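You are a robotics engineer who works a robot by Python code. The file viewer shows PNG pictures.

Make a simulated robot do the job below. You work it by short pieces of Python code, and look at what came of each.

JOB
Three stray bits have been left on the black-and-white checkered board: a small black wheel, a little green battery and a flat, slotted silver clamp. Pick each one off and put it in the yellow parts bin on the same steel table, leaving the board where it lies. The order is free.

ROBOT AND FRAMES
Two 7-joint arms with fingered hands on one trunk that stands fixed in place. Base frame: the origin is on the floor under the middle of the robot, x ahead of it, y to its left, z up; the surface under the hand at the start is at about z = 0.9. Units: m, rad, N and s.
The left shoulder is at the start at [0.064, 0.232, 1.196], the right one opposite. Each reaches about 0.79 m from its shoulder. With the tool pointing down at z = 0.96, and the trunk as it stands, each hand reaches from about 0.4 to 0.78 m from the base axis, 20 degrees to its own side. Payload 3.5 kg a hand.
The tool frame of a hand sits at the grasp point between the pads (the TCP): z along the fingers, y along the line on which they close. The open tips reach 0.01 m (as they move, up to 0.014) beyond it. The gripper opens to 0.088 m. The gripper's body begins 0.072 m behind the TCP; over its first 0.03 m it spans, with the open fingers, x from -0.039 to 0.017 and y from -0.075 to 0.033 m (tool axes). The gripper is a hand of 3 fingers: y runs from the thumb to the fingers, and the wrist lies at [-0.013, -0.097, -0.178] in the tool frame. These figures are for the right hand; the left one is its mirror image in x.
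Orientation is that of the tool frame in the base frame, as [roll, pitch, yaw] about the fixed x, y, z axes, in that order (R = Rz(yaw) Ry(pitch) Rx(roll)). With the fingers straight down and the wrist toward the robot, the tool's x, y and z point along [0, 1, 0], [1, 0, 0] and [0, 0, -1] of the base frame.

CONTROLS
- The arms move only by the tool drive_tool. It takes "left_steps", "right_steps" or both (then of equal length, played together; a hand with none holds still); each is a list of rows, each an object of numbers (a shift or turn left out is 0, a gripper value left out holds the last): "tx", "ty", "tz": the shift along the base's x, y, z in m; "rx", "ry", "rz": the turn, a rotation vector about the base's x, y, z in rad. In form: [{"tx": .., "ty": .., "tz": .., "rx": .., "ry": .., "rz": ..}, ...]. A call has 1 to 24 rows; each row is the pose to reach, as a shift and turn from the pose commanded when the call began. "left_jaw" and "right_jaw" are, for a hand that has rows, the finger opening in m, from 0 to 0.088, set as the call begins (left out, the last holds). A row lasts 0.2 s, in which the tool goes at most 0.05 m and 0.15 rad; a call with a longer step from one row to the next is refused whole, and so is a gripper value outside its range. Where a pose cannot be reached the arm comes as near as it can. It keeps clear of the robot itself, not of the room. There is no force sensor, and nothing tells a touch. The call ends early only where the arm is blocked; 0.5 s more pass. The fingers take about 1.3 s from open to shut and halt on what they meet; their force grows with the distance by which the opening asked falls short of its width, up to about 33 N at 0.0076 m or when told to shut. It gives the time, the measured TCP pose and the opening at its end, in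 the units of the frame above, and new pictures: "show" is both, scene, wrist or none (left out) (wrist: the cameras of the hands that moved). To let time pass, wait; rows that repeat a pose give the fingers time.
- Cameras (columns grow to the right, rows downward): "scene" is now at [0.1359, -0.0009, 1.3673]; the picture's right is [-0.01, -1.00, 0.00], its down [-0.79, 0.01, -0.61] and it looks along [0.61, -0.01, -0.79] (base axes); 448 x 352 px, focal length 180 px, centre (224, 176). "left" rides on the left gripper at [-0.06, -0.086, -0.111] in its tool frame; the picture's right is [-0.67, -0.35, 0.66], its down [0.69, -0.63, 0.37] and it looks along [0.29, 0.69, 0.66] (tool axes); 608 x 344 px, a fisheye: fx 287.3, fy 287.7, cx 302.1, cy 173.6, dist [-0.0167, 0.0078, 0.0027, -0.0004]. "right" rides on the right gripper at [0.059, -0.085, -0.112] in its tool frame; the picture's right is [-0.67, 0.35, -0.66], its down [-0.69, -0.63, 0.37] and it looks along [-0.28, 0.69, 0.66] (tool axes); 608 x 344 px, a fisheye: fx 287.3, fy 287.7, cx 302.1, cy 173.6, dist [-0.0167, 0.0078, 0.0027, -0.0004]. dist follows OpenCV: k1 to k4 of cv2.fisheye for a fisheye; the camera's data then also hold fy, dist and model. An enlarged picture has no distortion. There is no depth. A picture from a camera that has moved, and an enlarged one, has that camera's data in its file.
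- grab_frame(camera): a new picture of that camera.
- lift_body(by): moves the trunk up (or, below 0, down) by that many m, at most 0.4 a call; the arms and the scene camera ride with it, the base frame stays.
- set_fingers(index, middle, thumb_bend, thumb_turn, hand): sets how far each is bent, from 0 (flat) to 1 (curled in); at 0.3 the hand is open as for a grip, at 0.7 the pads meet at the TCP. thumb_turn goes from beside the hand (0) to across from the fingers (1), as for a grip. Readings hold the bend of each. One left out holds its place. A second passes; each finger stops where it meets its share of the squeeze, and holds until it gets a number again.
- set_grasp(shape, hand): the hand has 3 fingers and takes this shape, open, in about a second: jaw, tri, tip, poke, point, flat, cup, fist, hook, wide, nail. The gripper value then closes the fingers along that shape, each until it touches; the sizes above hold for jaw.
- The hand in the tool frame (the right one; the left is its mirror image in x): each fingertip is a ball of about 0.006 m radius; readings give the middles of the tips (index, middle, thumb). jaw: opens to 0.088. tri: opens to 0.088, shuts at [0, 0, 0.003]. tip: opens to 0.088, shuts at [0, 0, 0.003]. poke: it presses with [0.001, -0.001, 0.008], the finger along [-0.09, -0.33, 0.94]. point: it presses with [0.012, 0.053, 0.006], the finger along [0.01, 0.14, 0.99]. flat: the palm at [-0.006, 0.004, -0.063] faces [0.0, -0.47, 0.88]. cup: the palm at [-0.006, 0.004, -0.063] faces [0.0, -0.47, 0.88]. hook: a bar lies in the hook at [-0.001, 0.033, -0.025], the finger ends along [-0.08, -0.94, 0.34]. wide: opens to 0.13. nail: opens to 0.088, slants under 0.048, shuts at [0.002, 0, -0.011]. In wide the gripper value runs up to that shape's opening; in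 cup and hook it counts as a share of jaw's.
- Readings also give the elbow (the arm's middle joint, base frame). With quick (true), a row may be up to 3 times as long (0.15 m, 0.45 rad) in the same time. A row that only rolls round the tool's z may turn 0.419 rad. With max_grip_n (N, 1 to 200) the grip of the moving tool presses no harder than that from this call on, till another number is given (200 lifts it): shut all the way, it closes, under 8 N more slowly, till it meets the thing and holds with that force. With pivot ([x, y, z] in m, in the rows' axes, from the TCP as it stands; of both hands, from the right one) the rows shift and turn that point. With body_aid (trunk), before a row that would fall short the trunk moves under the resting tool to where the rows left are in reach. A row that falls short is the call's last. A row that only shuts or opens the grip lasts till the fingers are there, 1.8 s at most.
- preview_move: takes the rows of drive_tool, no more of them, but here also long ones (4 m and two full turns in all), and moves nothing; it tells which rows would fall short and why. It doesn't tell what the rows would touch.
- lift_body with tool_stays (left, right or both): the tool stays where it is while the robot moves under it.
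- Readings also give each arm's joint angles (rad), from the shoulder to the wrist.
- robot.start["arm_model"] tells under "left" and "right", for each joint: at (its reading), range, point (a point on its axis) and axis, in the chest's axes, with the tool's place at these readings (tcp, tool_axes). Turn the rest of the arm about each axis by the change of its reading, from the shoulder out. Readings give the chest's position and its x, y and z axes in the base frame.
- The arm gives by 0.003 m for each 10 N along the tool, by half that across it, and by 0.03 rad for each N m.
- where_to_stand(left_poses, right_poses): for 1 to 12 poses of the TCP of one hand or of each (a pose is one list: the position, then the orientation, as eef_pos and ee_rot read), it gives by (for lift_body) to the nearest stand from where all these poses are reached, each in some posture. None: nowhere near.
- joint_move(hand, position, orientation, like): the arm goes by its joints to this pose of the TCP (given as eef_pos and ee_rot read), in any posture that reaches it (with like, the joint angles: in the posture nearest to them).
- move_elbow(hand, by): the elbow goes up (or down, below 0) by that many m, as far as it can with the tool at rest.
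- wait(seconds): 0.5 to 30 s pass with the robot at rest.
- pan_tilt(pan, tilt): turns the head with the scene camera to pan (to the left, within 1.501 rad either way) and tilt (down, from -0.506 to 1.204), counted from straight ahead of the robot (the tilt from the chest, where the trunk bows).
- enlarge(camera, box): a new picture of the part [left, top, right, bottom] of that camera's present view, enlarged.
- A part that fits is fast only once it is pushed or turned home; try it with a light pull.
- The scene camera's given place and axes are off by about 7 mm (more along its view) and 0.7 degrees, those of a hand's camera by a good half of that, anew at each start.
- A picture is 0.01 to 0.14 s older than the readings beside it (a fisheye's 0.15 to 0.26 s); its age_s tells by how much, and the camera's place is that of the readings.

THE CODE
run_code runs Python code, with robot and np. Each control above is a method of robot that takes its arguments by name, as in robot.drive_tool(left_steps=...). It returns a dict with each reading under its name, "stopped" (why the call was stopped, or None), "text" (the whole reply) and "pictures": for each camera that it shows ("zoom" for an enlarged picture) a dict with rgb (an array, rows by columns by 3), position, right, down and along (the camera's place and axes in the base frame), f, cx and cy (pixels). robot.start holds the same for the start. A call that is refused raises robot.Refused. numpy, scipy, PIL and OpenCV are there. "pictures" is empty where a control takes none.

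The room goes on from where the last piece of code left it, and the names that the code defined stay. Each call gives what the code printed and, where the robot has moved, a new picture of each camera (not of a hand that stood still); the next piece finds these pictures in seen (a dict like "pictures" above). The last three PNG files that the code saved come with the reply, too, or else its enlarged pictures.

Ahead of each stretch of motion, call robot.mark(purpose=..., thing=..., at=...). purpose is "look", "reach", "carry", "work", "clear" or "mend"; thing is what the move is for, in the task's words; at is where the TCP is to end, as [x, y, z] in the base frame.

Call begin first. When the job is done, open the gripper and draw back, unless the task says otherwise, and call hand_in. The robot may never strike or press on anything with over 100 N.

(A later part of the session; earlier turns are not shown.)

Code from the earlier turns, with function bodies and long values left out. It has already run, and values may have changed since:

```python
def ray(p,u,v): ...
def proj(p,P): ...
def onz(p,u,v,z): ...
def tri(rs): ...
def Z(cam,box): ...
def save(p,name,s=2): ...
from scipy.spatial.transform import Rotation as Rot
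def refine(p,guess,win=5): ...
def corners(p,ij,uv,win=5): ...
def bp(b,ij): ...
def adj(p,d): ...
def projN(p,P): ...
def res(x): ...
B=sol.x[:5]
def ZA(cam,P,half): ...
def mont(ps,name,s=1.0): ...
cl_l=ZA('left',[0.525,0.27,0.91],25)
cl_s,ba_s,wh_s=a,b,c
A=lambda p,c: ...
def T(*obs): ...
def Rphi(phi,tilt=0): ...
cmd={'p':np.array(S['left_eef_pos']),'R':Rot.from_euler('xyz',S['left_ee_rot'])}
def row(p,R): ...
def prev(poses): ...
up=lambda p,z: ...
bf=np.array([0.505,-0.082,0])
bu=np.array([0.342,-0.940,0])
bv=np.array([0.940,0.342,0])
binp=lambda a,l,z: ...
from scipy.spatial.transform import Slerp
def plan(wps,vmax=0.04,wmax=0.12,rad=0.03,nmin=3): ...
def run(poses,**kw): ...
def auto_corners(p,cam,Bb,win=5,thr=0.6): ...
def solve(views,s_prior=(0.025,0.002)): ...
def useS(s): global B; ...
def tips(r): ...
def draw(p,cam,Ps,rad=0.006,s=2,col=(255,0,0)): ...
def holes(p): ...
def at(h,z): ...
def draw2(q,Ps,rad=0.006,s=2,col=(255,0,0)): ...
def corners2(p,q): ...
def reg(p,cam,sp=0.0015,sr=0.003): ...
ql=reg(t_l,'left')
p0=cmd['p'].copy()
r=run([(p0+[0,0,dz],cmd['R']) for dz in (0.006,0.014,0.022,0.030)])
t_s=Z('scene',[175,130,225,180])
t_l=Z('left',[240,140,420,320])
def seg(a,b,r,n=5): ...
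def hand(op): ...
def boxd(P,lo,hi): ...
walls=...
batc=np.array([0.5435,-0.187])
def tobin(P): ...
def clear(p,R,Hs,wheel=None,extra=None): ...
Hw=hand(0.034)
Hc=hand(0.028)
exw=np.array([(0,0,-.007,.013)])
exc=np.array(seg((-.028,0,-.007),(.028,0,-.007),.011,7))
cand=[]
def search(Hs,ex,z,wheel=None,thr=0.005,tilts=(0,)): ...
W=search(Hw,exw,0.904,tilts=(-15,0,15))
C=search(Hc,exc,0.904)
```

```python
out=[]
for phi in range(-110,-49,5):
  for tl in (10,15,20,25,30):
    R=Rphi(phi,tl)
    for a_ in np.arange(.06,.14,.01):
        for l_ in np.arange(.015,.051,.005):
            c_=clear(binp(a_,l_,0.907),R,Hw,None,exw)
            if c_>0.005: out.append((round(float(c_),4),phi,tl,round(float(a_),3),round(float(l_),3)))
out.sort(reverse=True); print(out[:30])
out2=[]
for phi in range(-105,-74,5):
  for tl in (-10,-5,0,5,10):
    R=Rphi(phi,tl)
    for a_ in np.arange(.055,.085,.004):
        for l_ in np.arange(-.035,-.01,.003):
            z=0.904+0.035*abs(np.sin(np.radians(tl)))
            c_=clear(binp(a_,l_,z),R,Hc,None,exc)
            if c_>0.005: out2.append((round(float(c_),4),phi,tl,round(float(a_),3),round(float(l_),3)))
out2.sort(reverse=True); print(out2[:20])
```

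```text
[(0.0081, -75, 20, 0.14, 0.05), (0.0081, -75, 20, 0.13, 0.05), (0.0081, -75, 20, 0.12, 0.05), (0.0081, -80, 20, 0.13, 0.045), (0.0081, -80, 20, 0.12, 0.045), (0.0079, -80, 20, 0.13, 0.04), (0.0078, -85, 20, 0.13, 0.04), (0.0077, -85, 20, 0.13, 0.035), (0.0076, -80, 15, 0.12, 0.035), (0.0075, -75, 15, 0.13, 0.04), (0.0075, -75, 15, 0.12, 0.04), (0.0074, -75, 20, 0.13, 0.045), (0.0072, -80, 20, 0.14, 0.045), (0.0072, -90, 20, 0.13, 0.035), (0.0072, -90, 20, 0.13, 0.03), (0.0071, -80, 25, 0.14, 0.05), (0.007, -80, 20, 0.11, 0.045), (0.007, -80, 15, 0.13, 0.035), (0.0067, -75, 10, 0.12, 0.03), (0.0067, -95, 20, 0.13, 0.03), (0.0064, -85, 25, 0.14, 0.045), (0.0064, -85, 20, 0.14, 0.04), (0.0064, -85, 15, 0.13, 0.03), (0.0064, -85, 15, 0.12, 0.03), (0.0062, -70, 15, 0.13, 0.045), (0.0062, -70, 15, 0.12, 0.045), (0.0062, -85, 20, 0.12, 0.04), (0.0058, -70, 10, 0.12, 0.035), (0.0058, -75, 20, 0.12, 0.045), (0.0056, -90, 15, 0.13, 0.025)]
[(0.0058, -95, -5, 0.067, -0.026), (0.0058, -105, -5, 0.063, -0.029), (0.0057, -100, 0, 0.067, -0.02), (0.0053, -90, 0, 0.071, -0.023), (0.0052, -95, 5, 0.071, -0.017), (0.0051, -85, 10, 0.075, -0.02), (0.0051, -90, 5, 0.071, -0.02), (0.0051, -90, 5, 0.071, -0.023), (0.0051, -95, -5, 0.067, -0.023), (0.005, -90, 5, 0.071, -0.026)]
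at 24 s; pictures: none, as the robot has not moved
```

```python
def pathclear(ps,Hs,wheel=None):
    out=[]; pp=[(cmd['p'],cmd['R'])]+ps
    for (p,R),(p2,R2) in zip(pp[:-1],pp[1:]):
        m=1
        for t in np.linspace(0,1,5):
            Rt=Slerp([0,1],Rot.concatenate([R,R2]))(t); P=p+(p2-p)*t+Rt.apply(Hs[:,:3]); Q=tobin(P)
            d=np.min([boxd(Q,*w) for w in walls],axis=0)
            d=np.minimum(d,boxd(P,(batc[0]-.009,batc[1]-.0135,.9),(batc[0]+.009,batc[1]+.0135,.951)))
            m=min(m,(d-Hs[:,3]).min())
        out.append(round(float(m),3))
    return out
Rw=Rphi(-80,18); spotW=binp(0.125,0.040,0.904)
p0=cmd['p'].copy()
wps=[(up(p0,0.985)+[-0.003,-0.015,0],Rphi(-90)),(binp(-0.05,0.015,1.005),Rphi(-86,5)),(binp(0.05,0.02,1.005),Rphi(-82,14)),(up(spotW,0.992),Rw),(up(spotW,0.96),Rw)]
ps=plan(wps,vmax=0.033,rad=0.03)
pc=pathclear(ps,np.vstack([hand(0.026),exw])); print(pc,clear(spotW,Rw,Hw,None,exw))
pv=robot.preview_move(left_steps=[row(p,R) for p,R in ps]+[row(spotW,Rw)]); print(pv['text'])
if 'every row' in pv['text'] and min(pc)>0.007:
    robot.mark(purpose='carry',thing='small black wheel',at=[float(x) for x in spotW])
    r=run(ps)
    k3=Z('scene',[235,95,335,195]); save(k3,'a.png'); k4=Z('right',[110,150,310,320]); save(k4,'b.png',1.5)
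```

```text
[0.087, 0.084, 0.072, 0.054, 0.04, 0.035, 0.033, 0.03, 0.025, 0.024, 0.022, 0.017, 0.017, 0.017] 0.008253547811585535
every row is in reach
left fingertips at the last pose, as now bent (base frame): [[0.582, -0.2, 0.915], [0.575, -0.184, 0.953], [0.575, -0.168, 0.915]]
rows 14 t 28.2 stopped None pos [0.584, -0.1853, 0.9617] err [-0.0013  0.0005  0.0017] [ 0.0009 -0.0017  0.0027] open 0.0192
 tips [[-0.0025, 0.0149, -0.0093], [0.0068, -0.002, -0.0476], [-0.0032, -0.0177, -0.0107]] elbow [0.3495, 0.132, 1.1495] q [1.607, 0.056, -1.176, 0.785, 1.623, -0.983, -0.208]
at 28 s; pictures: scene, left, a.png, b.png
```

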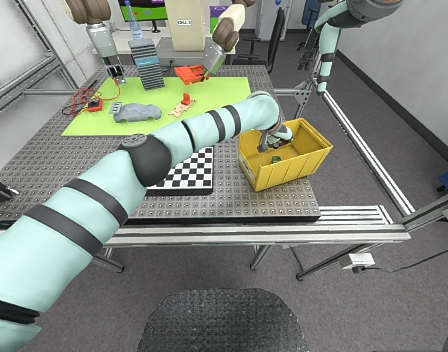

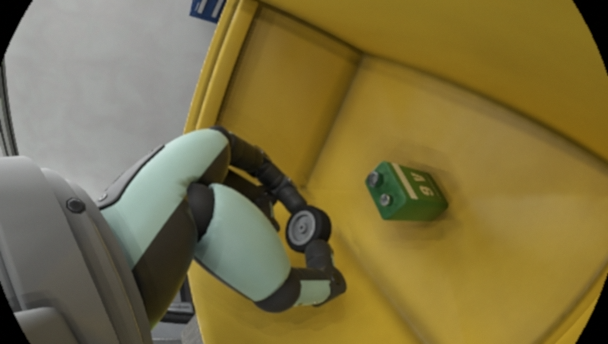

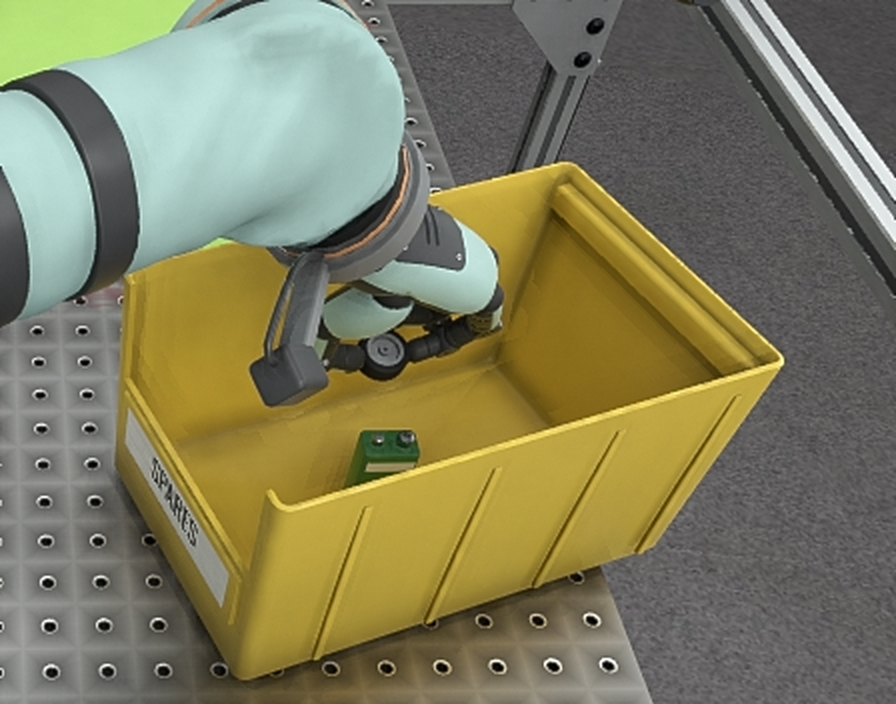

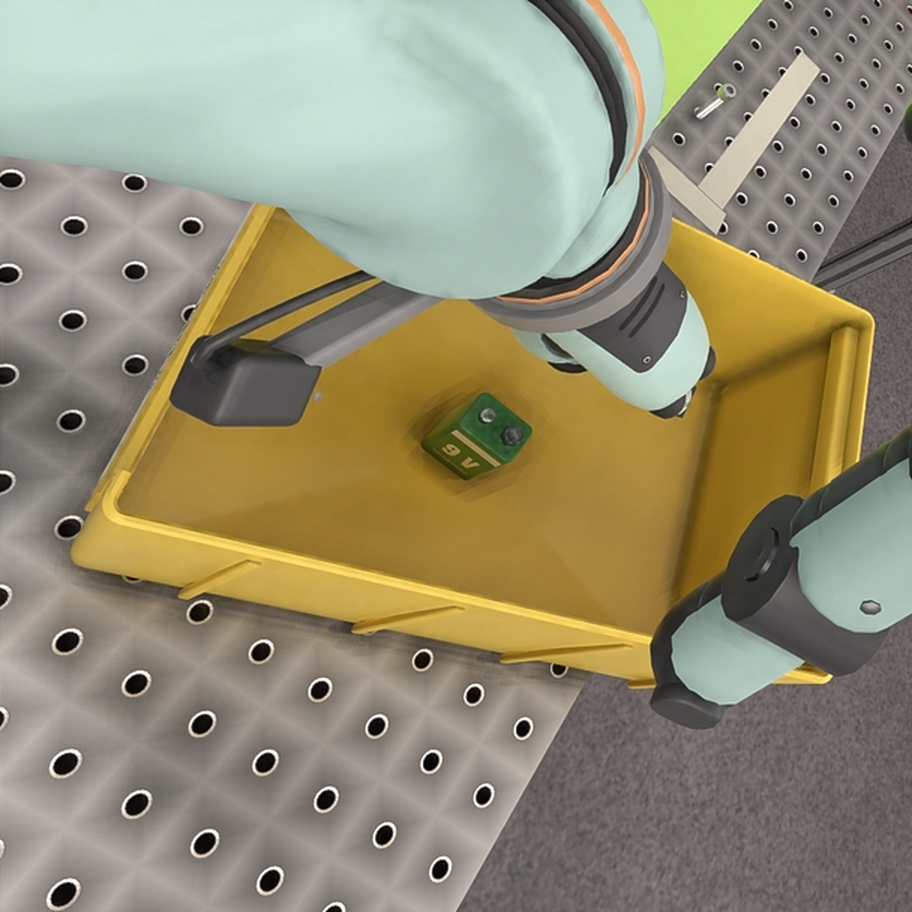

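```python
L6=robot.grab_frame(camera='left')['pictures']['left']
cb=T((k3,'scene',289/2,373/2),(k4,'right',247/1.5,385/1.5)); print('cam box',cb,tobin(cb[0][None]))
Rn=Rot.from_euler('xyz',r['left_ee_rot']); print('in tool',Rn.inv().apply(cb[0]-r['left_eef_pos']))
t1=T((k3,'scene',378/2,439/2),(k4,'right',487/1.5,414/1.5),(L6,'left',385,199)); t2=T((k3,'scene',407/2,437/2),(k4,'right',512/1.5,434/1.5),(L6,'left',374,179)); print(t1,t2,tobin(((t1[0]+t2[0])/2)[None]))
nf=T((k3,'scene',280/2,507/2),(k4,'right',106/1.5,513/1.5)); print('near front rim',nf,tobin(nf[0][None]))
fb=T((k3,'scene',568/2,162/2),(k4,'right',872/1.5,318/1.5)); print('far back rim',fb,tobin(fb[0][None]))
for z in (0.899,0.903): print(z,tobin(np.array([onz(A(L6,'left'),362,54,z),onz(A(L6,'left'),425,344,z),onz(A(L6,'left'),350,252,z)])))
```

```text
cam box (array([ 0.4692, -0.1075,  1.0602]), [0.0006, 0.0006]) [[ 0.0117 -0.0424  1.0602]]
in tool [-0.0638 -0.0969 -0.1244]
(array([ 0.5447, -0.1793,  0.947 ]), [0.001, 0.0009, 0.0015]) (array([ 0.5446, -0.1921,  0.9477]), [0.0015, 0.0012, 0.0017]) [[0.111  0.0018 0.9473]]
near front rim (array([ 0.4381, -0.1059,  1.0222]), [0.0004, 0.0004]) [[-0.0004 -0.071   1.0222]]
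far back rim (array([ 0.6514, -0.2742,  1.0227]), [0.0002, 0.0002]) [[0.2307 0.0719 1.0227]]
0.899 [[ 0.233  -0.0653  0.899 ]
 [ 0.0531  0.0753  0.899 ]
 [ 0.1449  0.0759  0.899 ]]
0.903 [[ 0.2276 -0.0645  0.903 ]
 [ 0.0524  0.0724  0.903 ]
 [ 0.1418  0.073   0.903 ]]
at 28 s; pictures: none, as the robot has not moved
```

```python
off=np.array(r['left_eef_pos'])-cmd['p']
spotW=binp(0.129,0.0425,0.9035)
mid=up(spotW,0.94)
ps=plan([(mid-off*0.8,Rw),(spotW-off*0.8,Rw)],vmax=0.016,rad=0.01)
pv=robot.preview_move(left_steps=[row(p,R) for p,R in ps]); print(pv['text'],pathclear(ps,np.vstack([hand(0.026),exw])))
if 'every row' in pv['text']:
    robot.mark(purpose='carry',thing='small black wheel',at=[float(x) for x in spotW])
    r=run(ps)
    if r['stopped'] is None and r['left_eef_pos'][2]<0.908:
        robot.mark(purpose='clear',thing='small black wheel',at=[float(x) for x in spotW])
        r=run([(cmd['p'],cmd['R'])],left_jaw=0.034)
    k3=Z('scene',[235,95,335,195]); save(k3,'a.png'); k4=Z('left',[240,140,420,320]); save(k4,'b.png',1.5)
```

```text
every row is in reach
left fingertips at the last pose, as now bent (base frame): [[0.586, -0.204, 0.913], [0.58, -0.188, 0.952], [0.58, -0.171, 0.914]] [0.016, 0.015, 0.012, 0.007, 0.005, 0.005]
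rows 6 t 29.8 stopped None pos [0.5892, -0.1881, 0.904] err [-0.0009  0.001   0.0019] [ 0.0029 -0.0024  0.0013] open 0.0194
 tips [[-0.0025, 0.0149, -0.0093], [0.0068, -0.002, -0.0476], [-0.0032, -0.0177, -0.0107]] elbow [0.3356, 0.1129, 1.1277] q [1.576, -0.044, -1.3, 0.588, 1.724, -0.824, -0.393]
rows 1 t 31.0 stopped None pos [0.5894, -0.1878, 0.9038] err [-0.0007  0.0013  0.0017] [ 0.0027 -0.0014  0.0013] open 0.032
 tips [[-0.0011, 0.0226, -0.0104], [0.0066, -0.0022, -0.0418], [-0.0005, -0.0232, -0.0109]] elbow [0.3356, 0.1129, 1.1277] q [1.576, -0.042, -1.299, 0.588, 1.723, -0.824, -0.393]
at 31 s; pictures: scene, left, a.png, b.png
```

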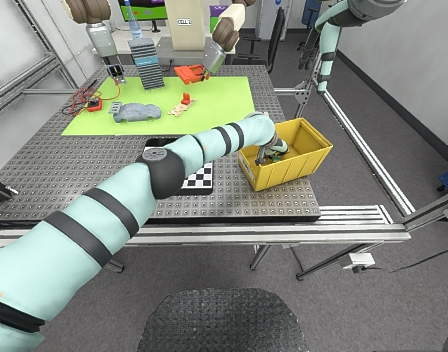

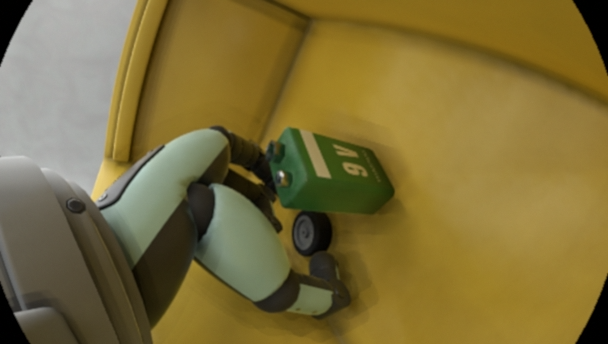

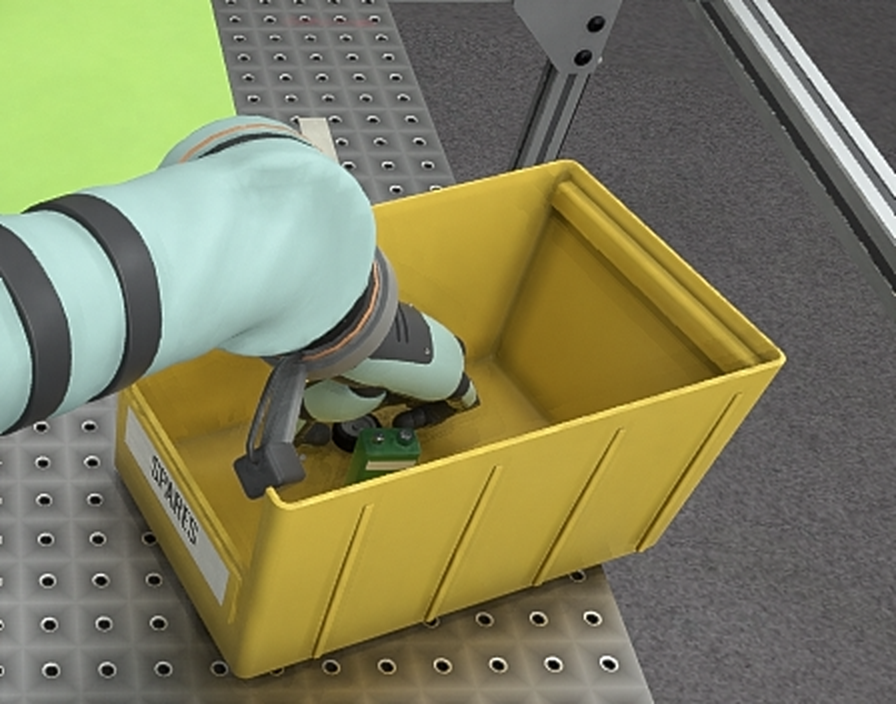

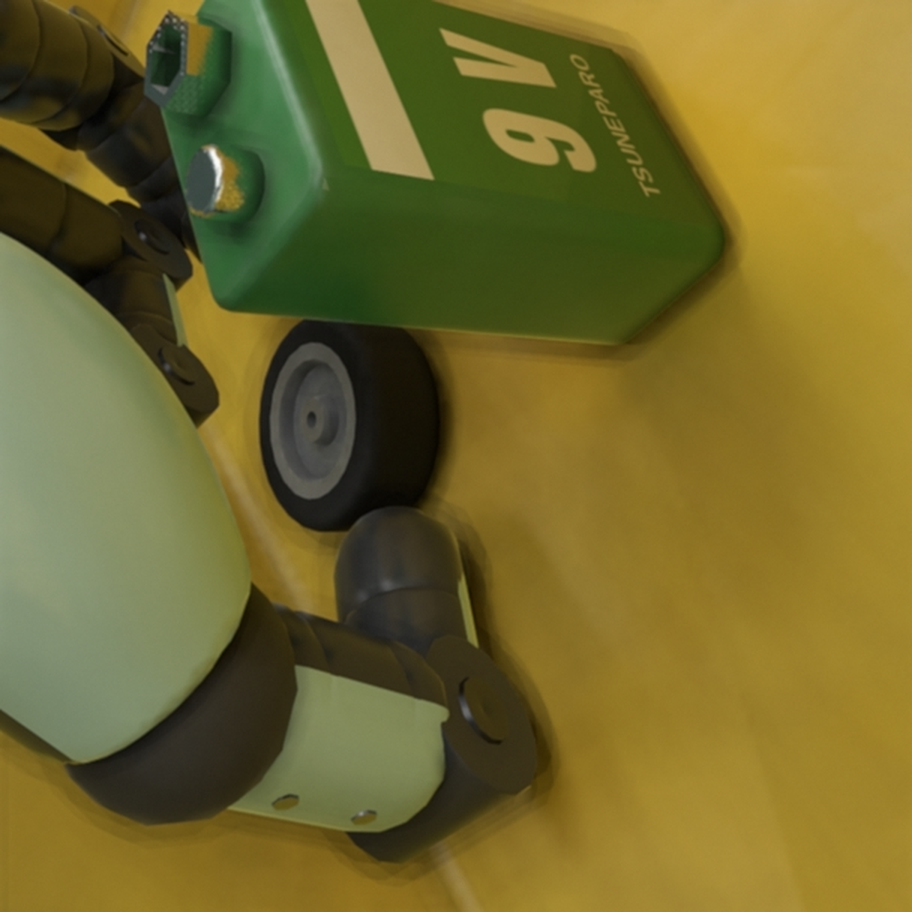

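```python
cc=[T((cl_s,'scene',376/2,238/2),(cl_l,'left',200,218))[0],T((cl_s,'scene',458/2,252/2),(cl_l,'left',266,190))[0],T((cl_s,'scene',192/2,505/2),(cl_l,'left',308,487))[0],T((cl_s,'scene',275/2,525/2),(cl_l,'left',385,462))[0]]
cc=np.array(cc); clp=cc.mean(0); ax_=(cc[0]+cc[1]-cc[2]-cc[3]); hd=np.degrees(np.arctan2(ax_[1],ax_[0])); print(cc,clp,hd)
Rc=Rphi(-90+hd)
p0=cmd['p'].copy()
pre=up(clp,0.93)+[0.003,-0.001,0]
wps=[(up(p0,0.995),Rw),(binp(0.05,0.02,1.008),Rphi(-82,14)),(binp(-0.05,0.015,1.008),Rphi(-88,5)),(up(pre,0.985)+[0,-0.01,0],Rc),(pre,Rc)]
ps=plan(wps,vmax=0.04,rad=0.035)
# ease off the floor
ps=[(p0+[0,0,0.005],Rw)]+ps
pc=pathclear(ps,hand(0.033)); print(pc)
pv=robot.preview_move(left_steps=[row(p,R) for p,R in ps]); print(pv['text'])
if 'every row' in pv['text'] and min(pc)>0.004:
    robot.mark(purpose='reach',thing='flat, slotted silver clamp',at=[float(clp[0]),float(clp[1]),0.901])
    r=run(ps)
    t_s=Z('scene',[110,130,170,190]); t_l=Z('left',[240,140,440,340])
    save(t_s,'a.png',2); save(t_l,'c.png',1.5)
    k4=Z('right',[110,150,310,320]); save(k4,'b.png',1.2)
```

```text
[[0.5536 0.2762 0.9112]
 [0.5486 0.2591 0.9121]
 [0.4894 0.2936 0.9095]
 [0.483  0.276  0.9116]] [0.5187 0.2762 0.9111] -14.831459217921704
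[0.005, 0.006, 0.007, 0.013, 0.014, 0.021, 0.022, 0.029, 0.033, 0.041, 0.059, 0.085, 0.116, 0.151, 0.188, 0.224, 0.261, 0.282, 0.285]
every row is in reach
left fingertips at the last pose, as now bent (base frame): [[0.513, 0.254, 0.942], [0.528, 0.277, 0.974], [0.525, 0.3, 0.943]]
rows 19 t 35.9 stopped None pos [0.5207, 0.2769, 0.933] err [-0.001   0.0017  0.003 ] [-0.0052 -0.0017 -0.0001] open 0.0332
 tips [[-0.0012, 0.0226, -0.011], [0.007, -0.0027, -0.0407], [-0.0005, -0.0232, -0.0109]] elbow [0.2803, 0.4449, 1.1435] q [1.192, 1.093, -1.077, 1.236, 2.655, -1.695, -1.023]
at 36 s; pictures: scene, left, a.png, c.png, b.png
```

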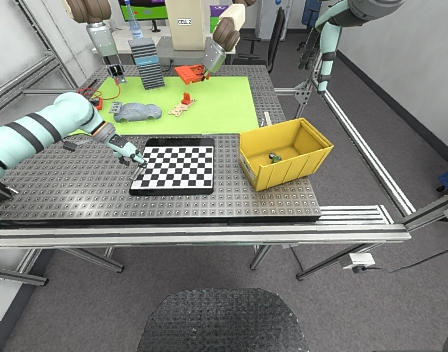

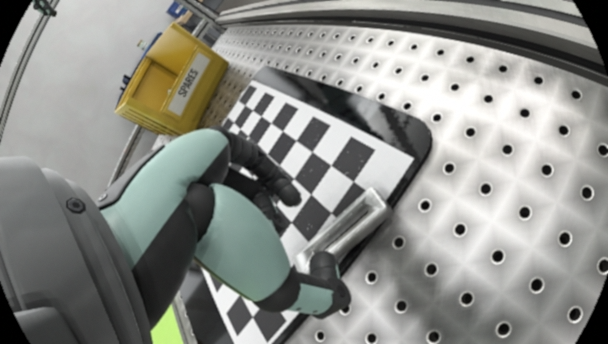

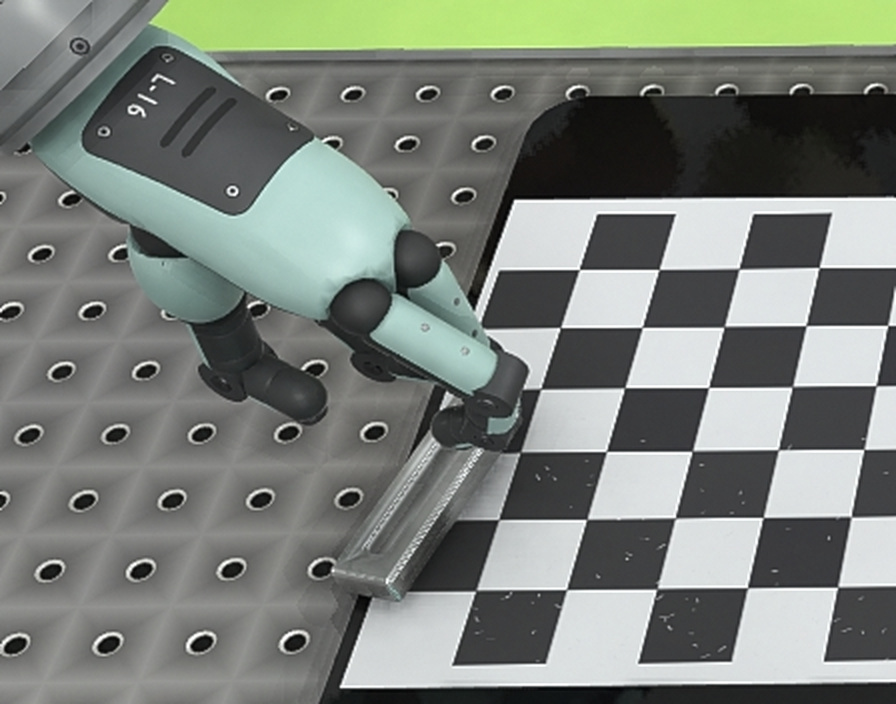

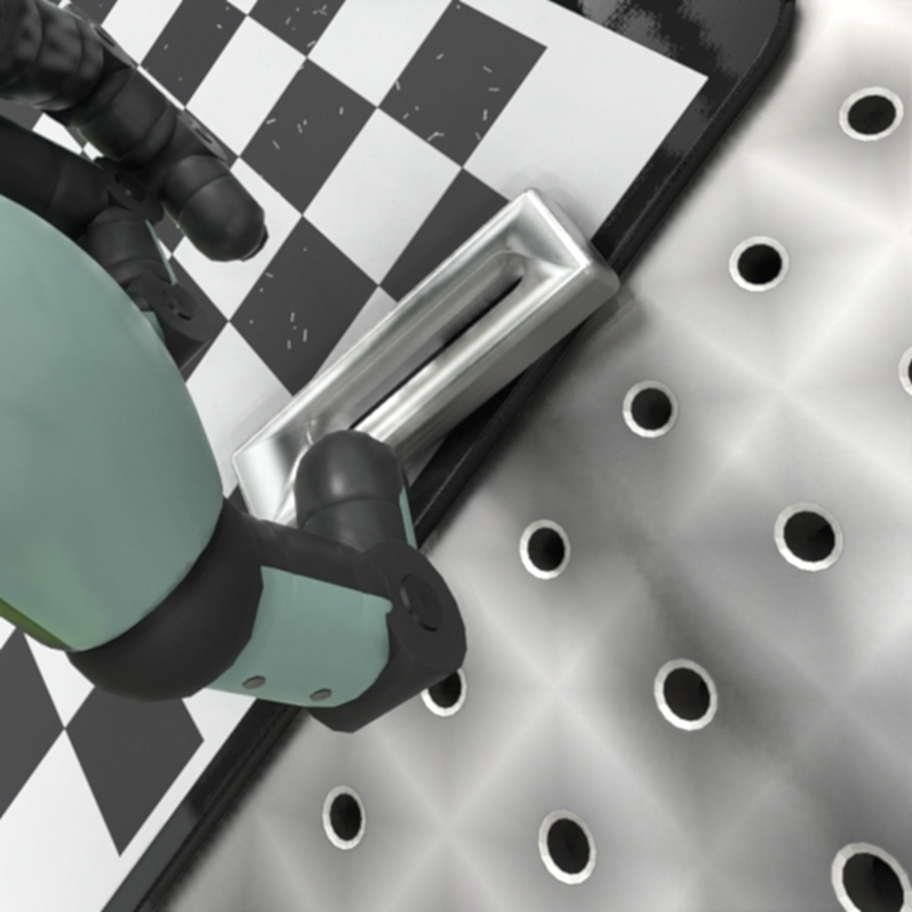

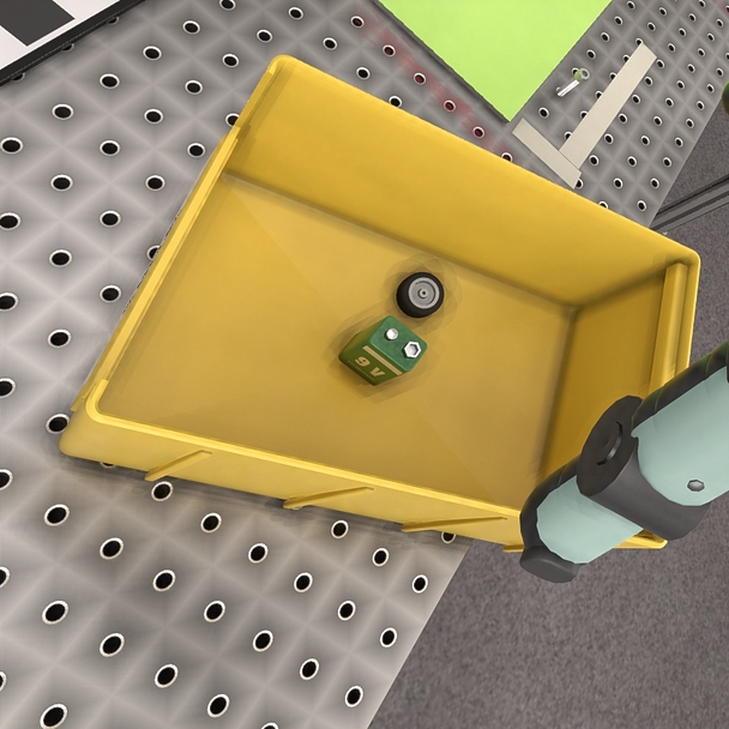

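```python
ql_w=ql  # hand camera, registered, with the nails on the board at the wheel
qs=reg(t_s,'scene'); ql=reg(t_l,'left'); L7=robot.grab_frame(camera='left')['pictures']['left']; qL=reg(L7,'left')
print('cam z now',ql['position'][2],qL['position'][2],'at wheel contact',ql_w['position'][2])
th=tri([ray(qs,305/2,398/2),ray(ql,350/1.5,485/1.5)]); ix=tri([ray(qs,455/2,428/2),ray(ql,222/1.5,220/1.5)])
print('thumb',th,'index',ix,'mid',(th[0]+ix[0])/2)
ql0=A(cl_l,'left'); qs0=reg(cl_s,'scene'); ql0=reg(cl_l,'left')
nr=tri([ray(qs0,275/2,525/2),ray(ql0,385,462),ray(ql,529/1.5,192/1.5)]); nl=tri([ray(qs0,192/2,505/2),ray(ql0,308,487),ray(ql,588/1.5,262/1.5)])
fr=tri([ray(qs0,458/2,252/2),ray(ql0,266,190),ray(ql,236/1.5,459/1.5)]); fl=tri([ray(qs0,376/2,238/2),ray(ql0,200,218)])
print(nr,nl,fr,fl,sep='\n'); print('centre',(nr[0]+nl[0]+fr[0]+fl[0])/4)
print('left base edge',onz(ql,620/1.5,290/1.5,B[2]),onz(ql,500/1.5,392/1.5,B[2]),onz(ql,420/1.5,456/1.5,B[2]))
print('board edge',onz(ql,700/1.5,155/1.5,B[2]),onz(ql,500/1.5,410/1.5,B[2]),onz(ql,200/1.5,795/1.5,B[2]))
print('slot ends',tri([ray(qs0,370/2,300/2),ray(ql0,258,265),ray(ql,312/1.5,425/1.5)]),tri([ray(qs0,240/2,470/2),ray(ql0,332,448),ray(ql,515/1.5,255/1.5)]))
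```

```text
scene n 28 rms 0.113 dpos [0.0002 0.0002 0.0004] drot [-0.0003  0.0005 -0.0001]
left n 7 rms 0.121 dpos [-0.      0.0012  0.0004] drot [ 0.0004 -0.0003 -0.0028]
left n 9 rms 0.057 dpos [-0.0001  0.0012  0.0004] drot [-0.0002 -0.0004 -0.0022]
cam z now 1.046801054083314 1.046715975582598 at wheel contact 1.0166523504851954
thumb (array([0.5258, 0.3011, 0.9395]), [0.0004, 0.0004]) index (array([0.5137, 0.2564, 0.9408]), [0.0001, 0.0001]) mid [0.5198 0.2788 0.9401]
scene n 21 rms 0.141 dpos [ 0.      0.0008 -0.001 ] drot [0.0011 0.0006 0.0004]
left n 15 rms 0.215 dpos [-0.0006 -0.0005 -0.0001] drot [ 0.001  -0.0013  0.0015]
(array([0.484 , 0.2766, 0.9102]), [0.0004, 0.0005, 0.0001])
(array([0.4881, 0.2928, 0.9119]), [0.0005, 0.001, 0.0006])
(array([0.5497, 0.2597, 0.9104]), [0.0004, 0.0004, 0.0004])
(array([0.554 , 0.2763, 0.9111]), [0.0006, 0.0006])
centre [0.519  0.2763 0.9109]
left base edge [0.4884 0.2941 0.9025] [0.5115 0.2881 0.9025] [0.5277 0.2835 0.9025]
board edge [0.4657 0.2916 0.9025] [0.5136 0.2899 0.9025] [0.5927 0.2873 0.9025]
slot ends (array([0.5344, 0.2714, 0.9142]), [0.0003, 0.0007, 0.0008]) (array([0.4926, 0.2837, 0.9144]), [0.0009, 0.0011, 0.0005])
at 36 s; pictures: none, as the robot has not moved
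```

```python
robot.mark(purpose='reach',thing='flat, slotted silver clamp',at=[0.5217,0.273,0.904])
ps=plan([(cmd['p']+[0.0005,-0.003,-0.0277],Rc)],vmax=0.009)
r=run(ps,left_jaw=0.029)
t_s=Z('scene',[110,140,165,195]); t_l=Z('left',[240,140,440,340])
save(t_s,'a.png',2); save(t_l,'c.png',1.5)
qs=reg(t_s,'scene'); ql=reg(t_l,'left'); L8=robot.grab_frame(camera='left')['pictures']['left']; qL=reg(L8,'left')
print('cam z now',ql['position'][2],qL['position'][2],'at wheel contact',ql_w['position'][2])
```

```text
rows 6 t 37.3 stopped None pos [0.5194, 0.2729, 0.9048] err [-0.0028  0.0007  0.0025] [-0.005  -0.0008 -0.0001] open 0.0288
 tips [[-0.0014, 0.0212, -0.011], [0.007, -0.0027, -0.0407], [-0.001, -0.0212, -0.0125]] elbow [0.282, 0.4418, 1.132] q [1.162, 1.058, -1.107, 1.213, 2.62, -1.632, -1.084]
scene n 20 rms 0.107 dpos [ 0.0001  0.0002 -0.0001] drot [0.0004 0.0005 0.0003]
left n 2 rms 0.018 dpos [ 0.0014  0.0003 -0.    ] drot [-0.0004 -0.0003  0.0003]
left n 7 rms 0.107 dpos [0.0014 0.0005 0.0002] drot [-0.0009  0.0006  0.0002]
cam z now 1.0186627017293546 1.0188645567965 at wheel contact 1.0166523504851954
at 37 s; pictures: scene, left, a.png, c.png
```

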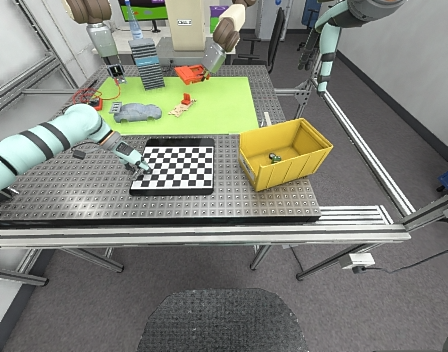

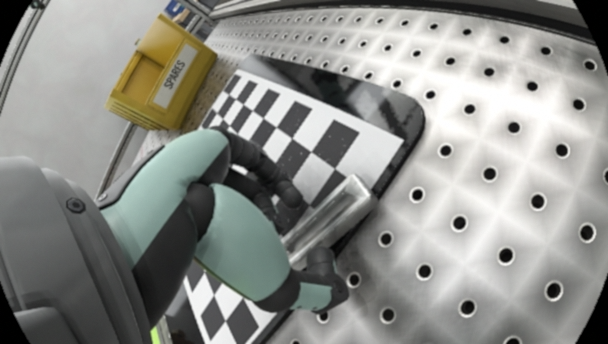

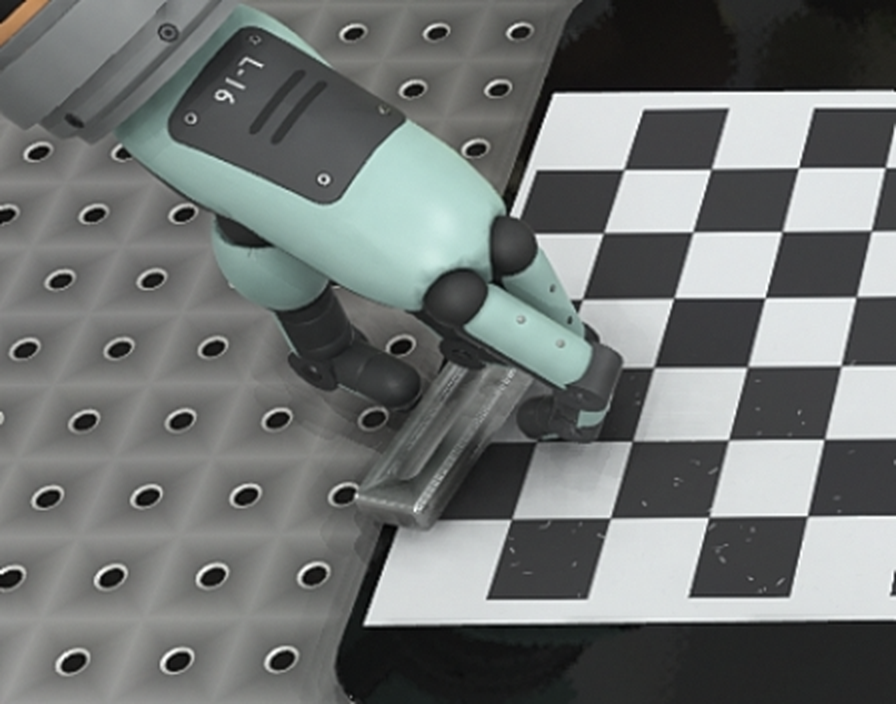

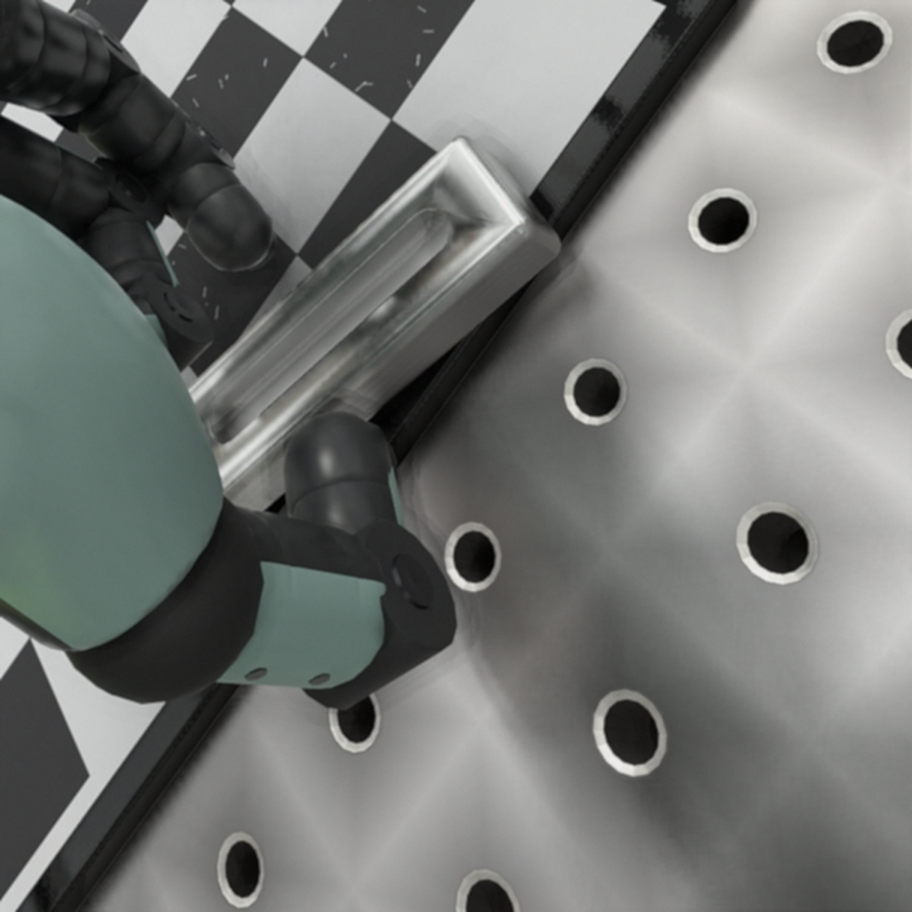

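```python
ql=A(t_l,'left'); d_=qL['position']-A(L8,'left')['position']
ql=dict(t_l); 
for k in ('position','right','down','along'): ql[k]=qL[k]
th=tri([ray(qs,397/2,384/2),ray(ql,338/1.5,466/1.5)]); ix=tri([ray(qs,541/2,418/2),ray(ql,232/1.5,231/1.5)])
print('thumb',th,'index',ix,'mid',(th[0]+ix[0])/2)
print('clamp nr top',onz(ql,461/1.5,143/1.5,0.9105),'nl',onz(ql,524/1.5,222/1.5,0.9115))
print('thumb nail',tri([ray(qs,412/2,406/2),ray(ql,388/1.5,447/1.5)]))
```

```text
thumb (array([0.5247, 0.2931, 0.9124]), [0.0003, 0.0003]) index (array([0.5136, 0.253 , 0.9119]), [0.0007, 0.0007]) mid [0.5191 0.273  0.9121]
clamp nr top [0.4841 0.2777 0.9105] nl [0.4877 0.2934 0.9115]
thumb nail (array([0.5218, 0.2916, 0.9051]), [0.0008, 0.0008])
at 37 s; pictures: none, as the robot has not moved
```

```python
r=run([(cmd['p']+[0.001,0.0007,-0.0018],Rc)])
L9=robot.grab_frame(camera='left')['pictures']['left']; q9=reg(L9,'left'); print(q9['position']-qL['position'],q9['position'][2]-ql_w['position'][2])
dz=q9['position'][2]-ql_w['position'][2]
if -0.0008<dz<0.0013:
    r=run([(cmd['p'],cmd['R'])],left_jaw=0.0,max_grip_n=7)
t_s=Z('scene',[110,140,165,195]); t_l=Z('left',[240,140,440,340])
save(t_s,'a.png',2); save(t_l,'c.png',1.5)
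```

```text
rows 1 t 37.8 stopped None pos [0.5209, 0.2733, 0.9025] err [-0.0023  0.0004  0.002 ] [-0.005  -0.0008  0.0019] open 0.0288
 tips [[-0.0014, 0.0212, -0.011], [0.007, -0.0027, -0.0407], [-0.001, -0.0212, -0.0125]] elbow [0.2832, 0.4411, 1.1319] q [1.162, 1.052, -1.105, 1.203, 2.618, -1.635, -1.089]
left n 6 rms 0.07 dpos [-0.0007 -0.0006  0.0006] drot [ 0.0003 -0.0003  0.0008]
[-0.0004  0.0001 -0.0015] 0.0007113425106020088
rows 1 t 39.3 stopped None pos [0.5208, 0.2733, 0.9025] err [-0.0024  0.0004  0.002 ] [-0.0052 -0.0017 -0.0001] open 0.0152
 tips [[-0.0026, 0.0122, -0.0108], [0.0072, -0.003, -0.0445], [-0.0016, -0.0147, -0.0117]] elbow [0.2832, 0.4411, 1.1319] q [1.161, 1.052, -1.105, 1.203, 2.618, -1.635, -1.089]
at 39 s; pictures: scene, left, a.png, c.png
```

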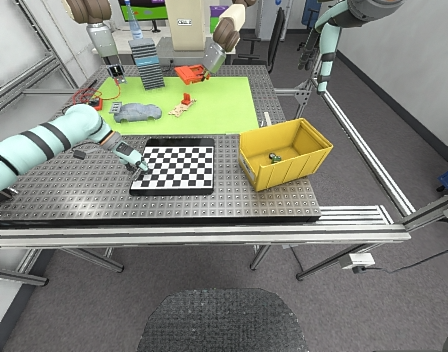

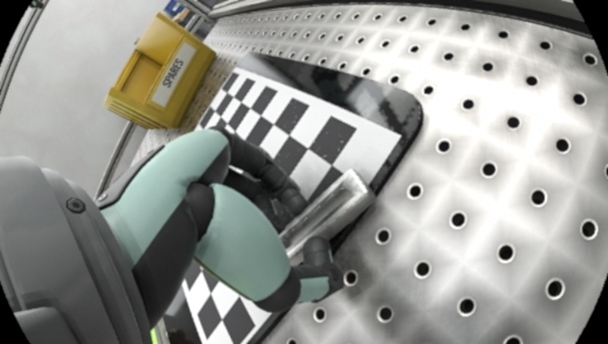

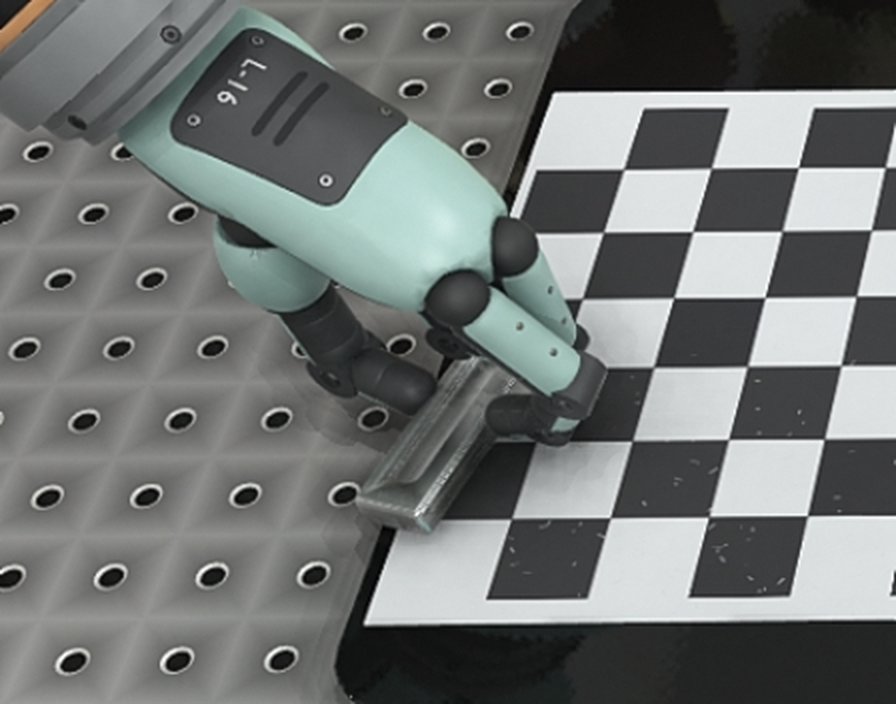

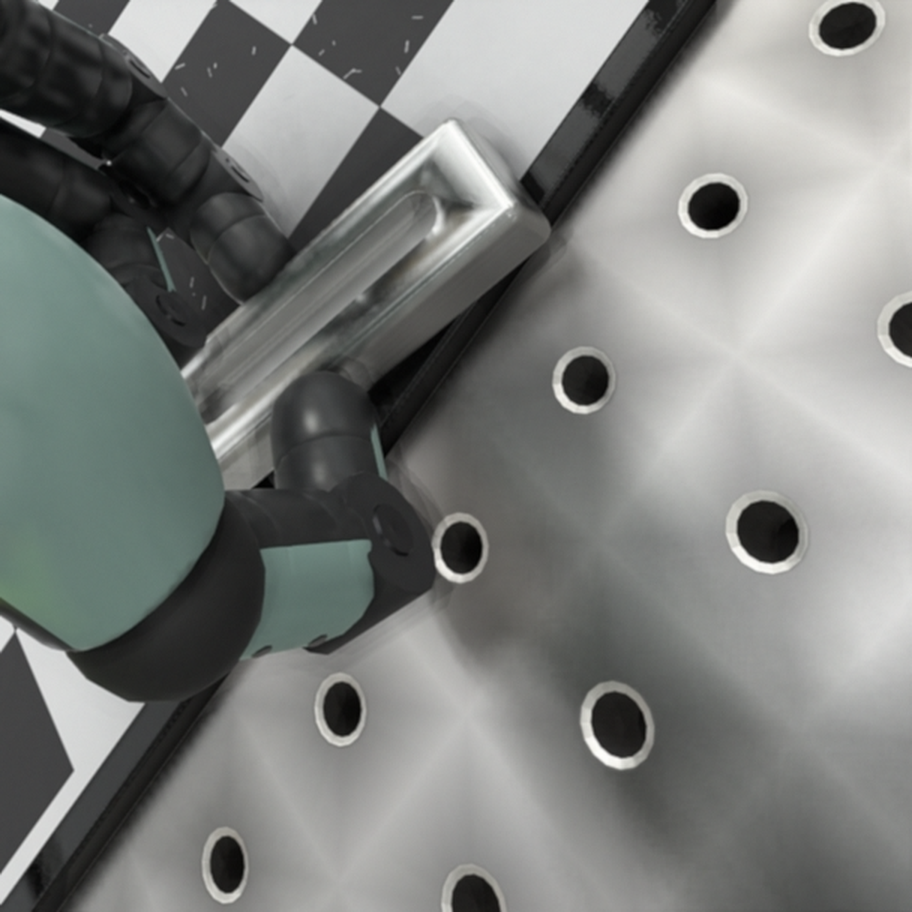

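```python
p0=cmd['p'].copy()
spotC=binp(0.070,-0.024,0.904)
robot.mark(purpose='carry',thing='flat, slotted silver clamp',at=[float(x) for x in spotC])
r=run([(p0+[0,0,dz],cmd['R']) for dz in (0.005,0.013,0.021,0.029)])
t_s=Z('scene',[110,130,165,190]); t_l=Z('left',[240,140,440,340])
save(t_s,'a.png',2); save(t_l,'c.png',1.5)
```

```text
rows 4 t 40.6 stopped None pos [0.5218, 0.2724, 0.9317] err [-0.0014 -0.0005  0.0022] [-0.0052 -0.0017  0.0019] open 0.0141
 tips [[-0.002, 0.0116, -0.0106], [0.0068, -0.0019, -0.0491], [-0.0034, -0.0151, -0.0115]] elbow [0.2816, 0.447, 1.147] q [1.201, 1.087, -1.096, 1.237, 2.655, -1.677, -1.03]
at 41 s; pictures: scene, left, a.png, c.png
```

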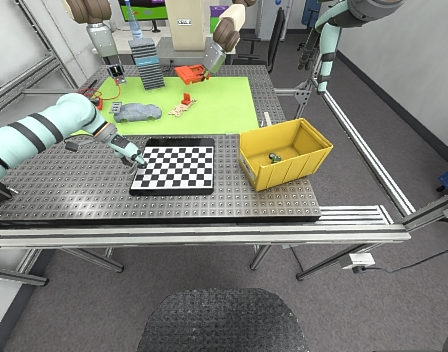

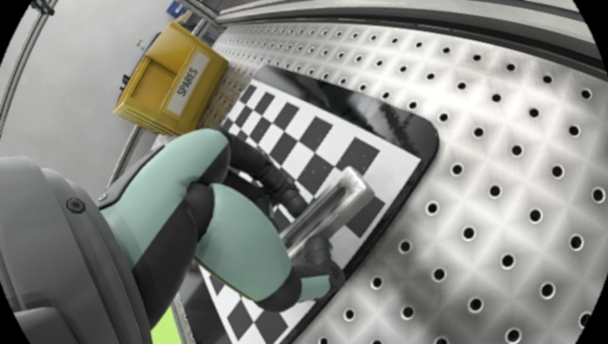

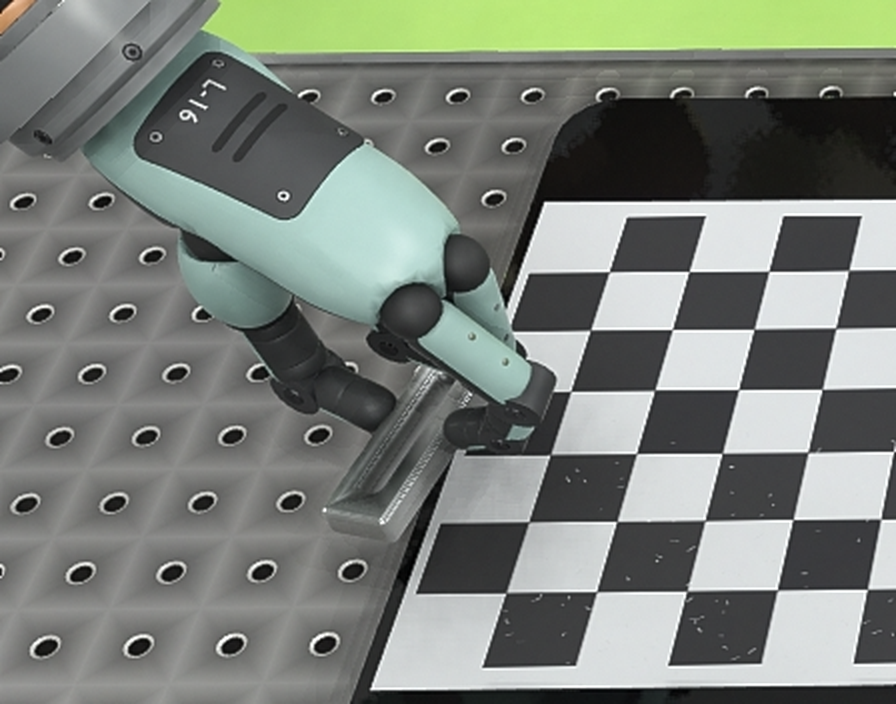

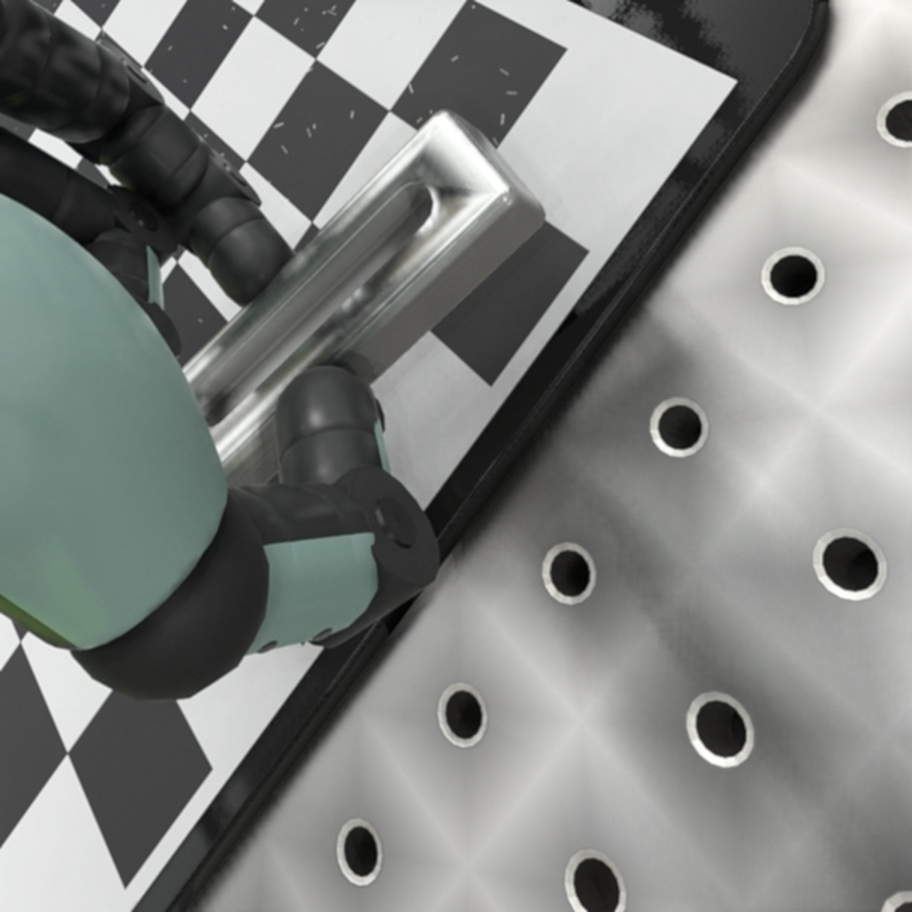

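```python
batc=np.array([0.5443,-0.186])
def hand2(op):
    H=hand(op); k=np.where((H[:,3]==.017))[0]; H[k,:3]=(-.064,-.097,-.124); return H
Hc=hand2(0.027); exc=np.array(seg((-.030,-.002,-.006),(.023,-.002,-.006),.0105,7))
out2=[]
for phi in range(-110,-74,5):
    R=Rphi(phi)
    for a_ in np.arange(.055,.085,.002):
        for l_ in np.arange(-.035,-.01,.002):
            c_=clear(binp(a_,l_,0.904),R,Hc,None,exc)
            out2.append((round(float(c_),4),phi,round(float(a_),3),round(float(l_),3)))
out2.sort(reverse=True); print(out2[:10])
_,phiC,aC,lC=out2[0]
RC=Rphi(phiC); spotC=binp(aC,lC,0.903)
p0=cmd['p'].copy()
wps=[(up(p0,0.975)+[-0.002,-0.03,0],Rc),(binp(-0.08,-0.008,1.0),RC),(binp(aC-0.03,-0.012,1.0),RC),(up(spotC,0.985),RC),(up(spotC,0.958),RC)]
ps=plan(wps,vmax=0.033,rad=0.04)
pc=pathclear(ps,np.vstack([hand2(0.02),exc])); print(pc)
pv=robot.preview_move(left_steps=[row(p,R) for p,R in ps]+[row(spotC,RC)]); print(pv['text'])
if 'every row' in pv['text'] and min(pc)>0.005:
    robot.mark(purpose='carry',thing='flat, slotted silver clamp',at=[float(x) for x in spotC])
    r=run(ps)
    k3=Z('scene',[225,95,325,195]); save(k3,'a.png'); k4=Z('right',[80,150,290,330]); save(k4,'b.png',1.5)
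```

```text
[(0.0069, -105, 0.067, -0.027), (0.0065, -100, 0.069, -0.027), (0.0065, -105, 0.067, -0.025), (0.0065, -110, 0.065, -0.025), (0.0063, -95, 0.071, -0.021), (0.0063, -100, 0.069, -0.021), (0.0063, -105, 0.067, -0.023), (0.0062, -100, 0.069, -0.019), (0.0062, -100, 0.069, -0.025), (0.0061, -90, 0.071, -0.023)]
[0.285, 0.274, 0.254, 0.226, 0.198, 0.172, 0.146, 0.122, 0.101, 0.081, 0.051, 0.025, 0.018, 0.015, 0.013, 0.009, 0.008, 0.008]
every row is in reach
left fingertips at the last pose, as now bent (base frame): [[0.496, -0.164, 0.915], [0.508, -0.153, 0.954], [0.502, -0.138, 0.917]]
rows 18 t 44.7 stopped None pos [0.502, -0.1556, 0.9598] err [-0.0005 -0.0014  0.0018] [-0.003  -0.0013  0.0028] open 0.014
 tips [[-0.002, 0.0116, -0.0106], [0.0068, -0.0019, -0.0491], [-0.0034, -0.0151, -0.0115]] elbow [0.357, 0.1641, 1.1565] q [1.604, 0.155, -1.225, 0.855, 2.321, -1.316, -0.588]
at 45 s; pictures: scene, left, a.png, b.png
```

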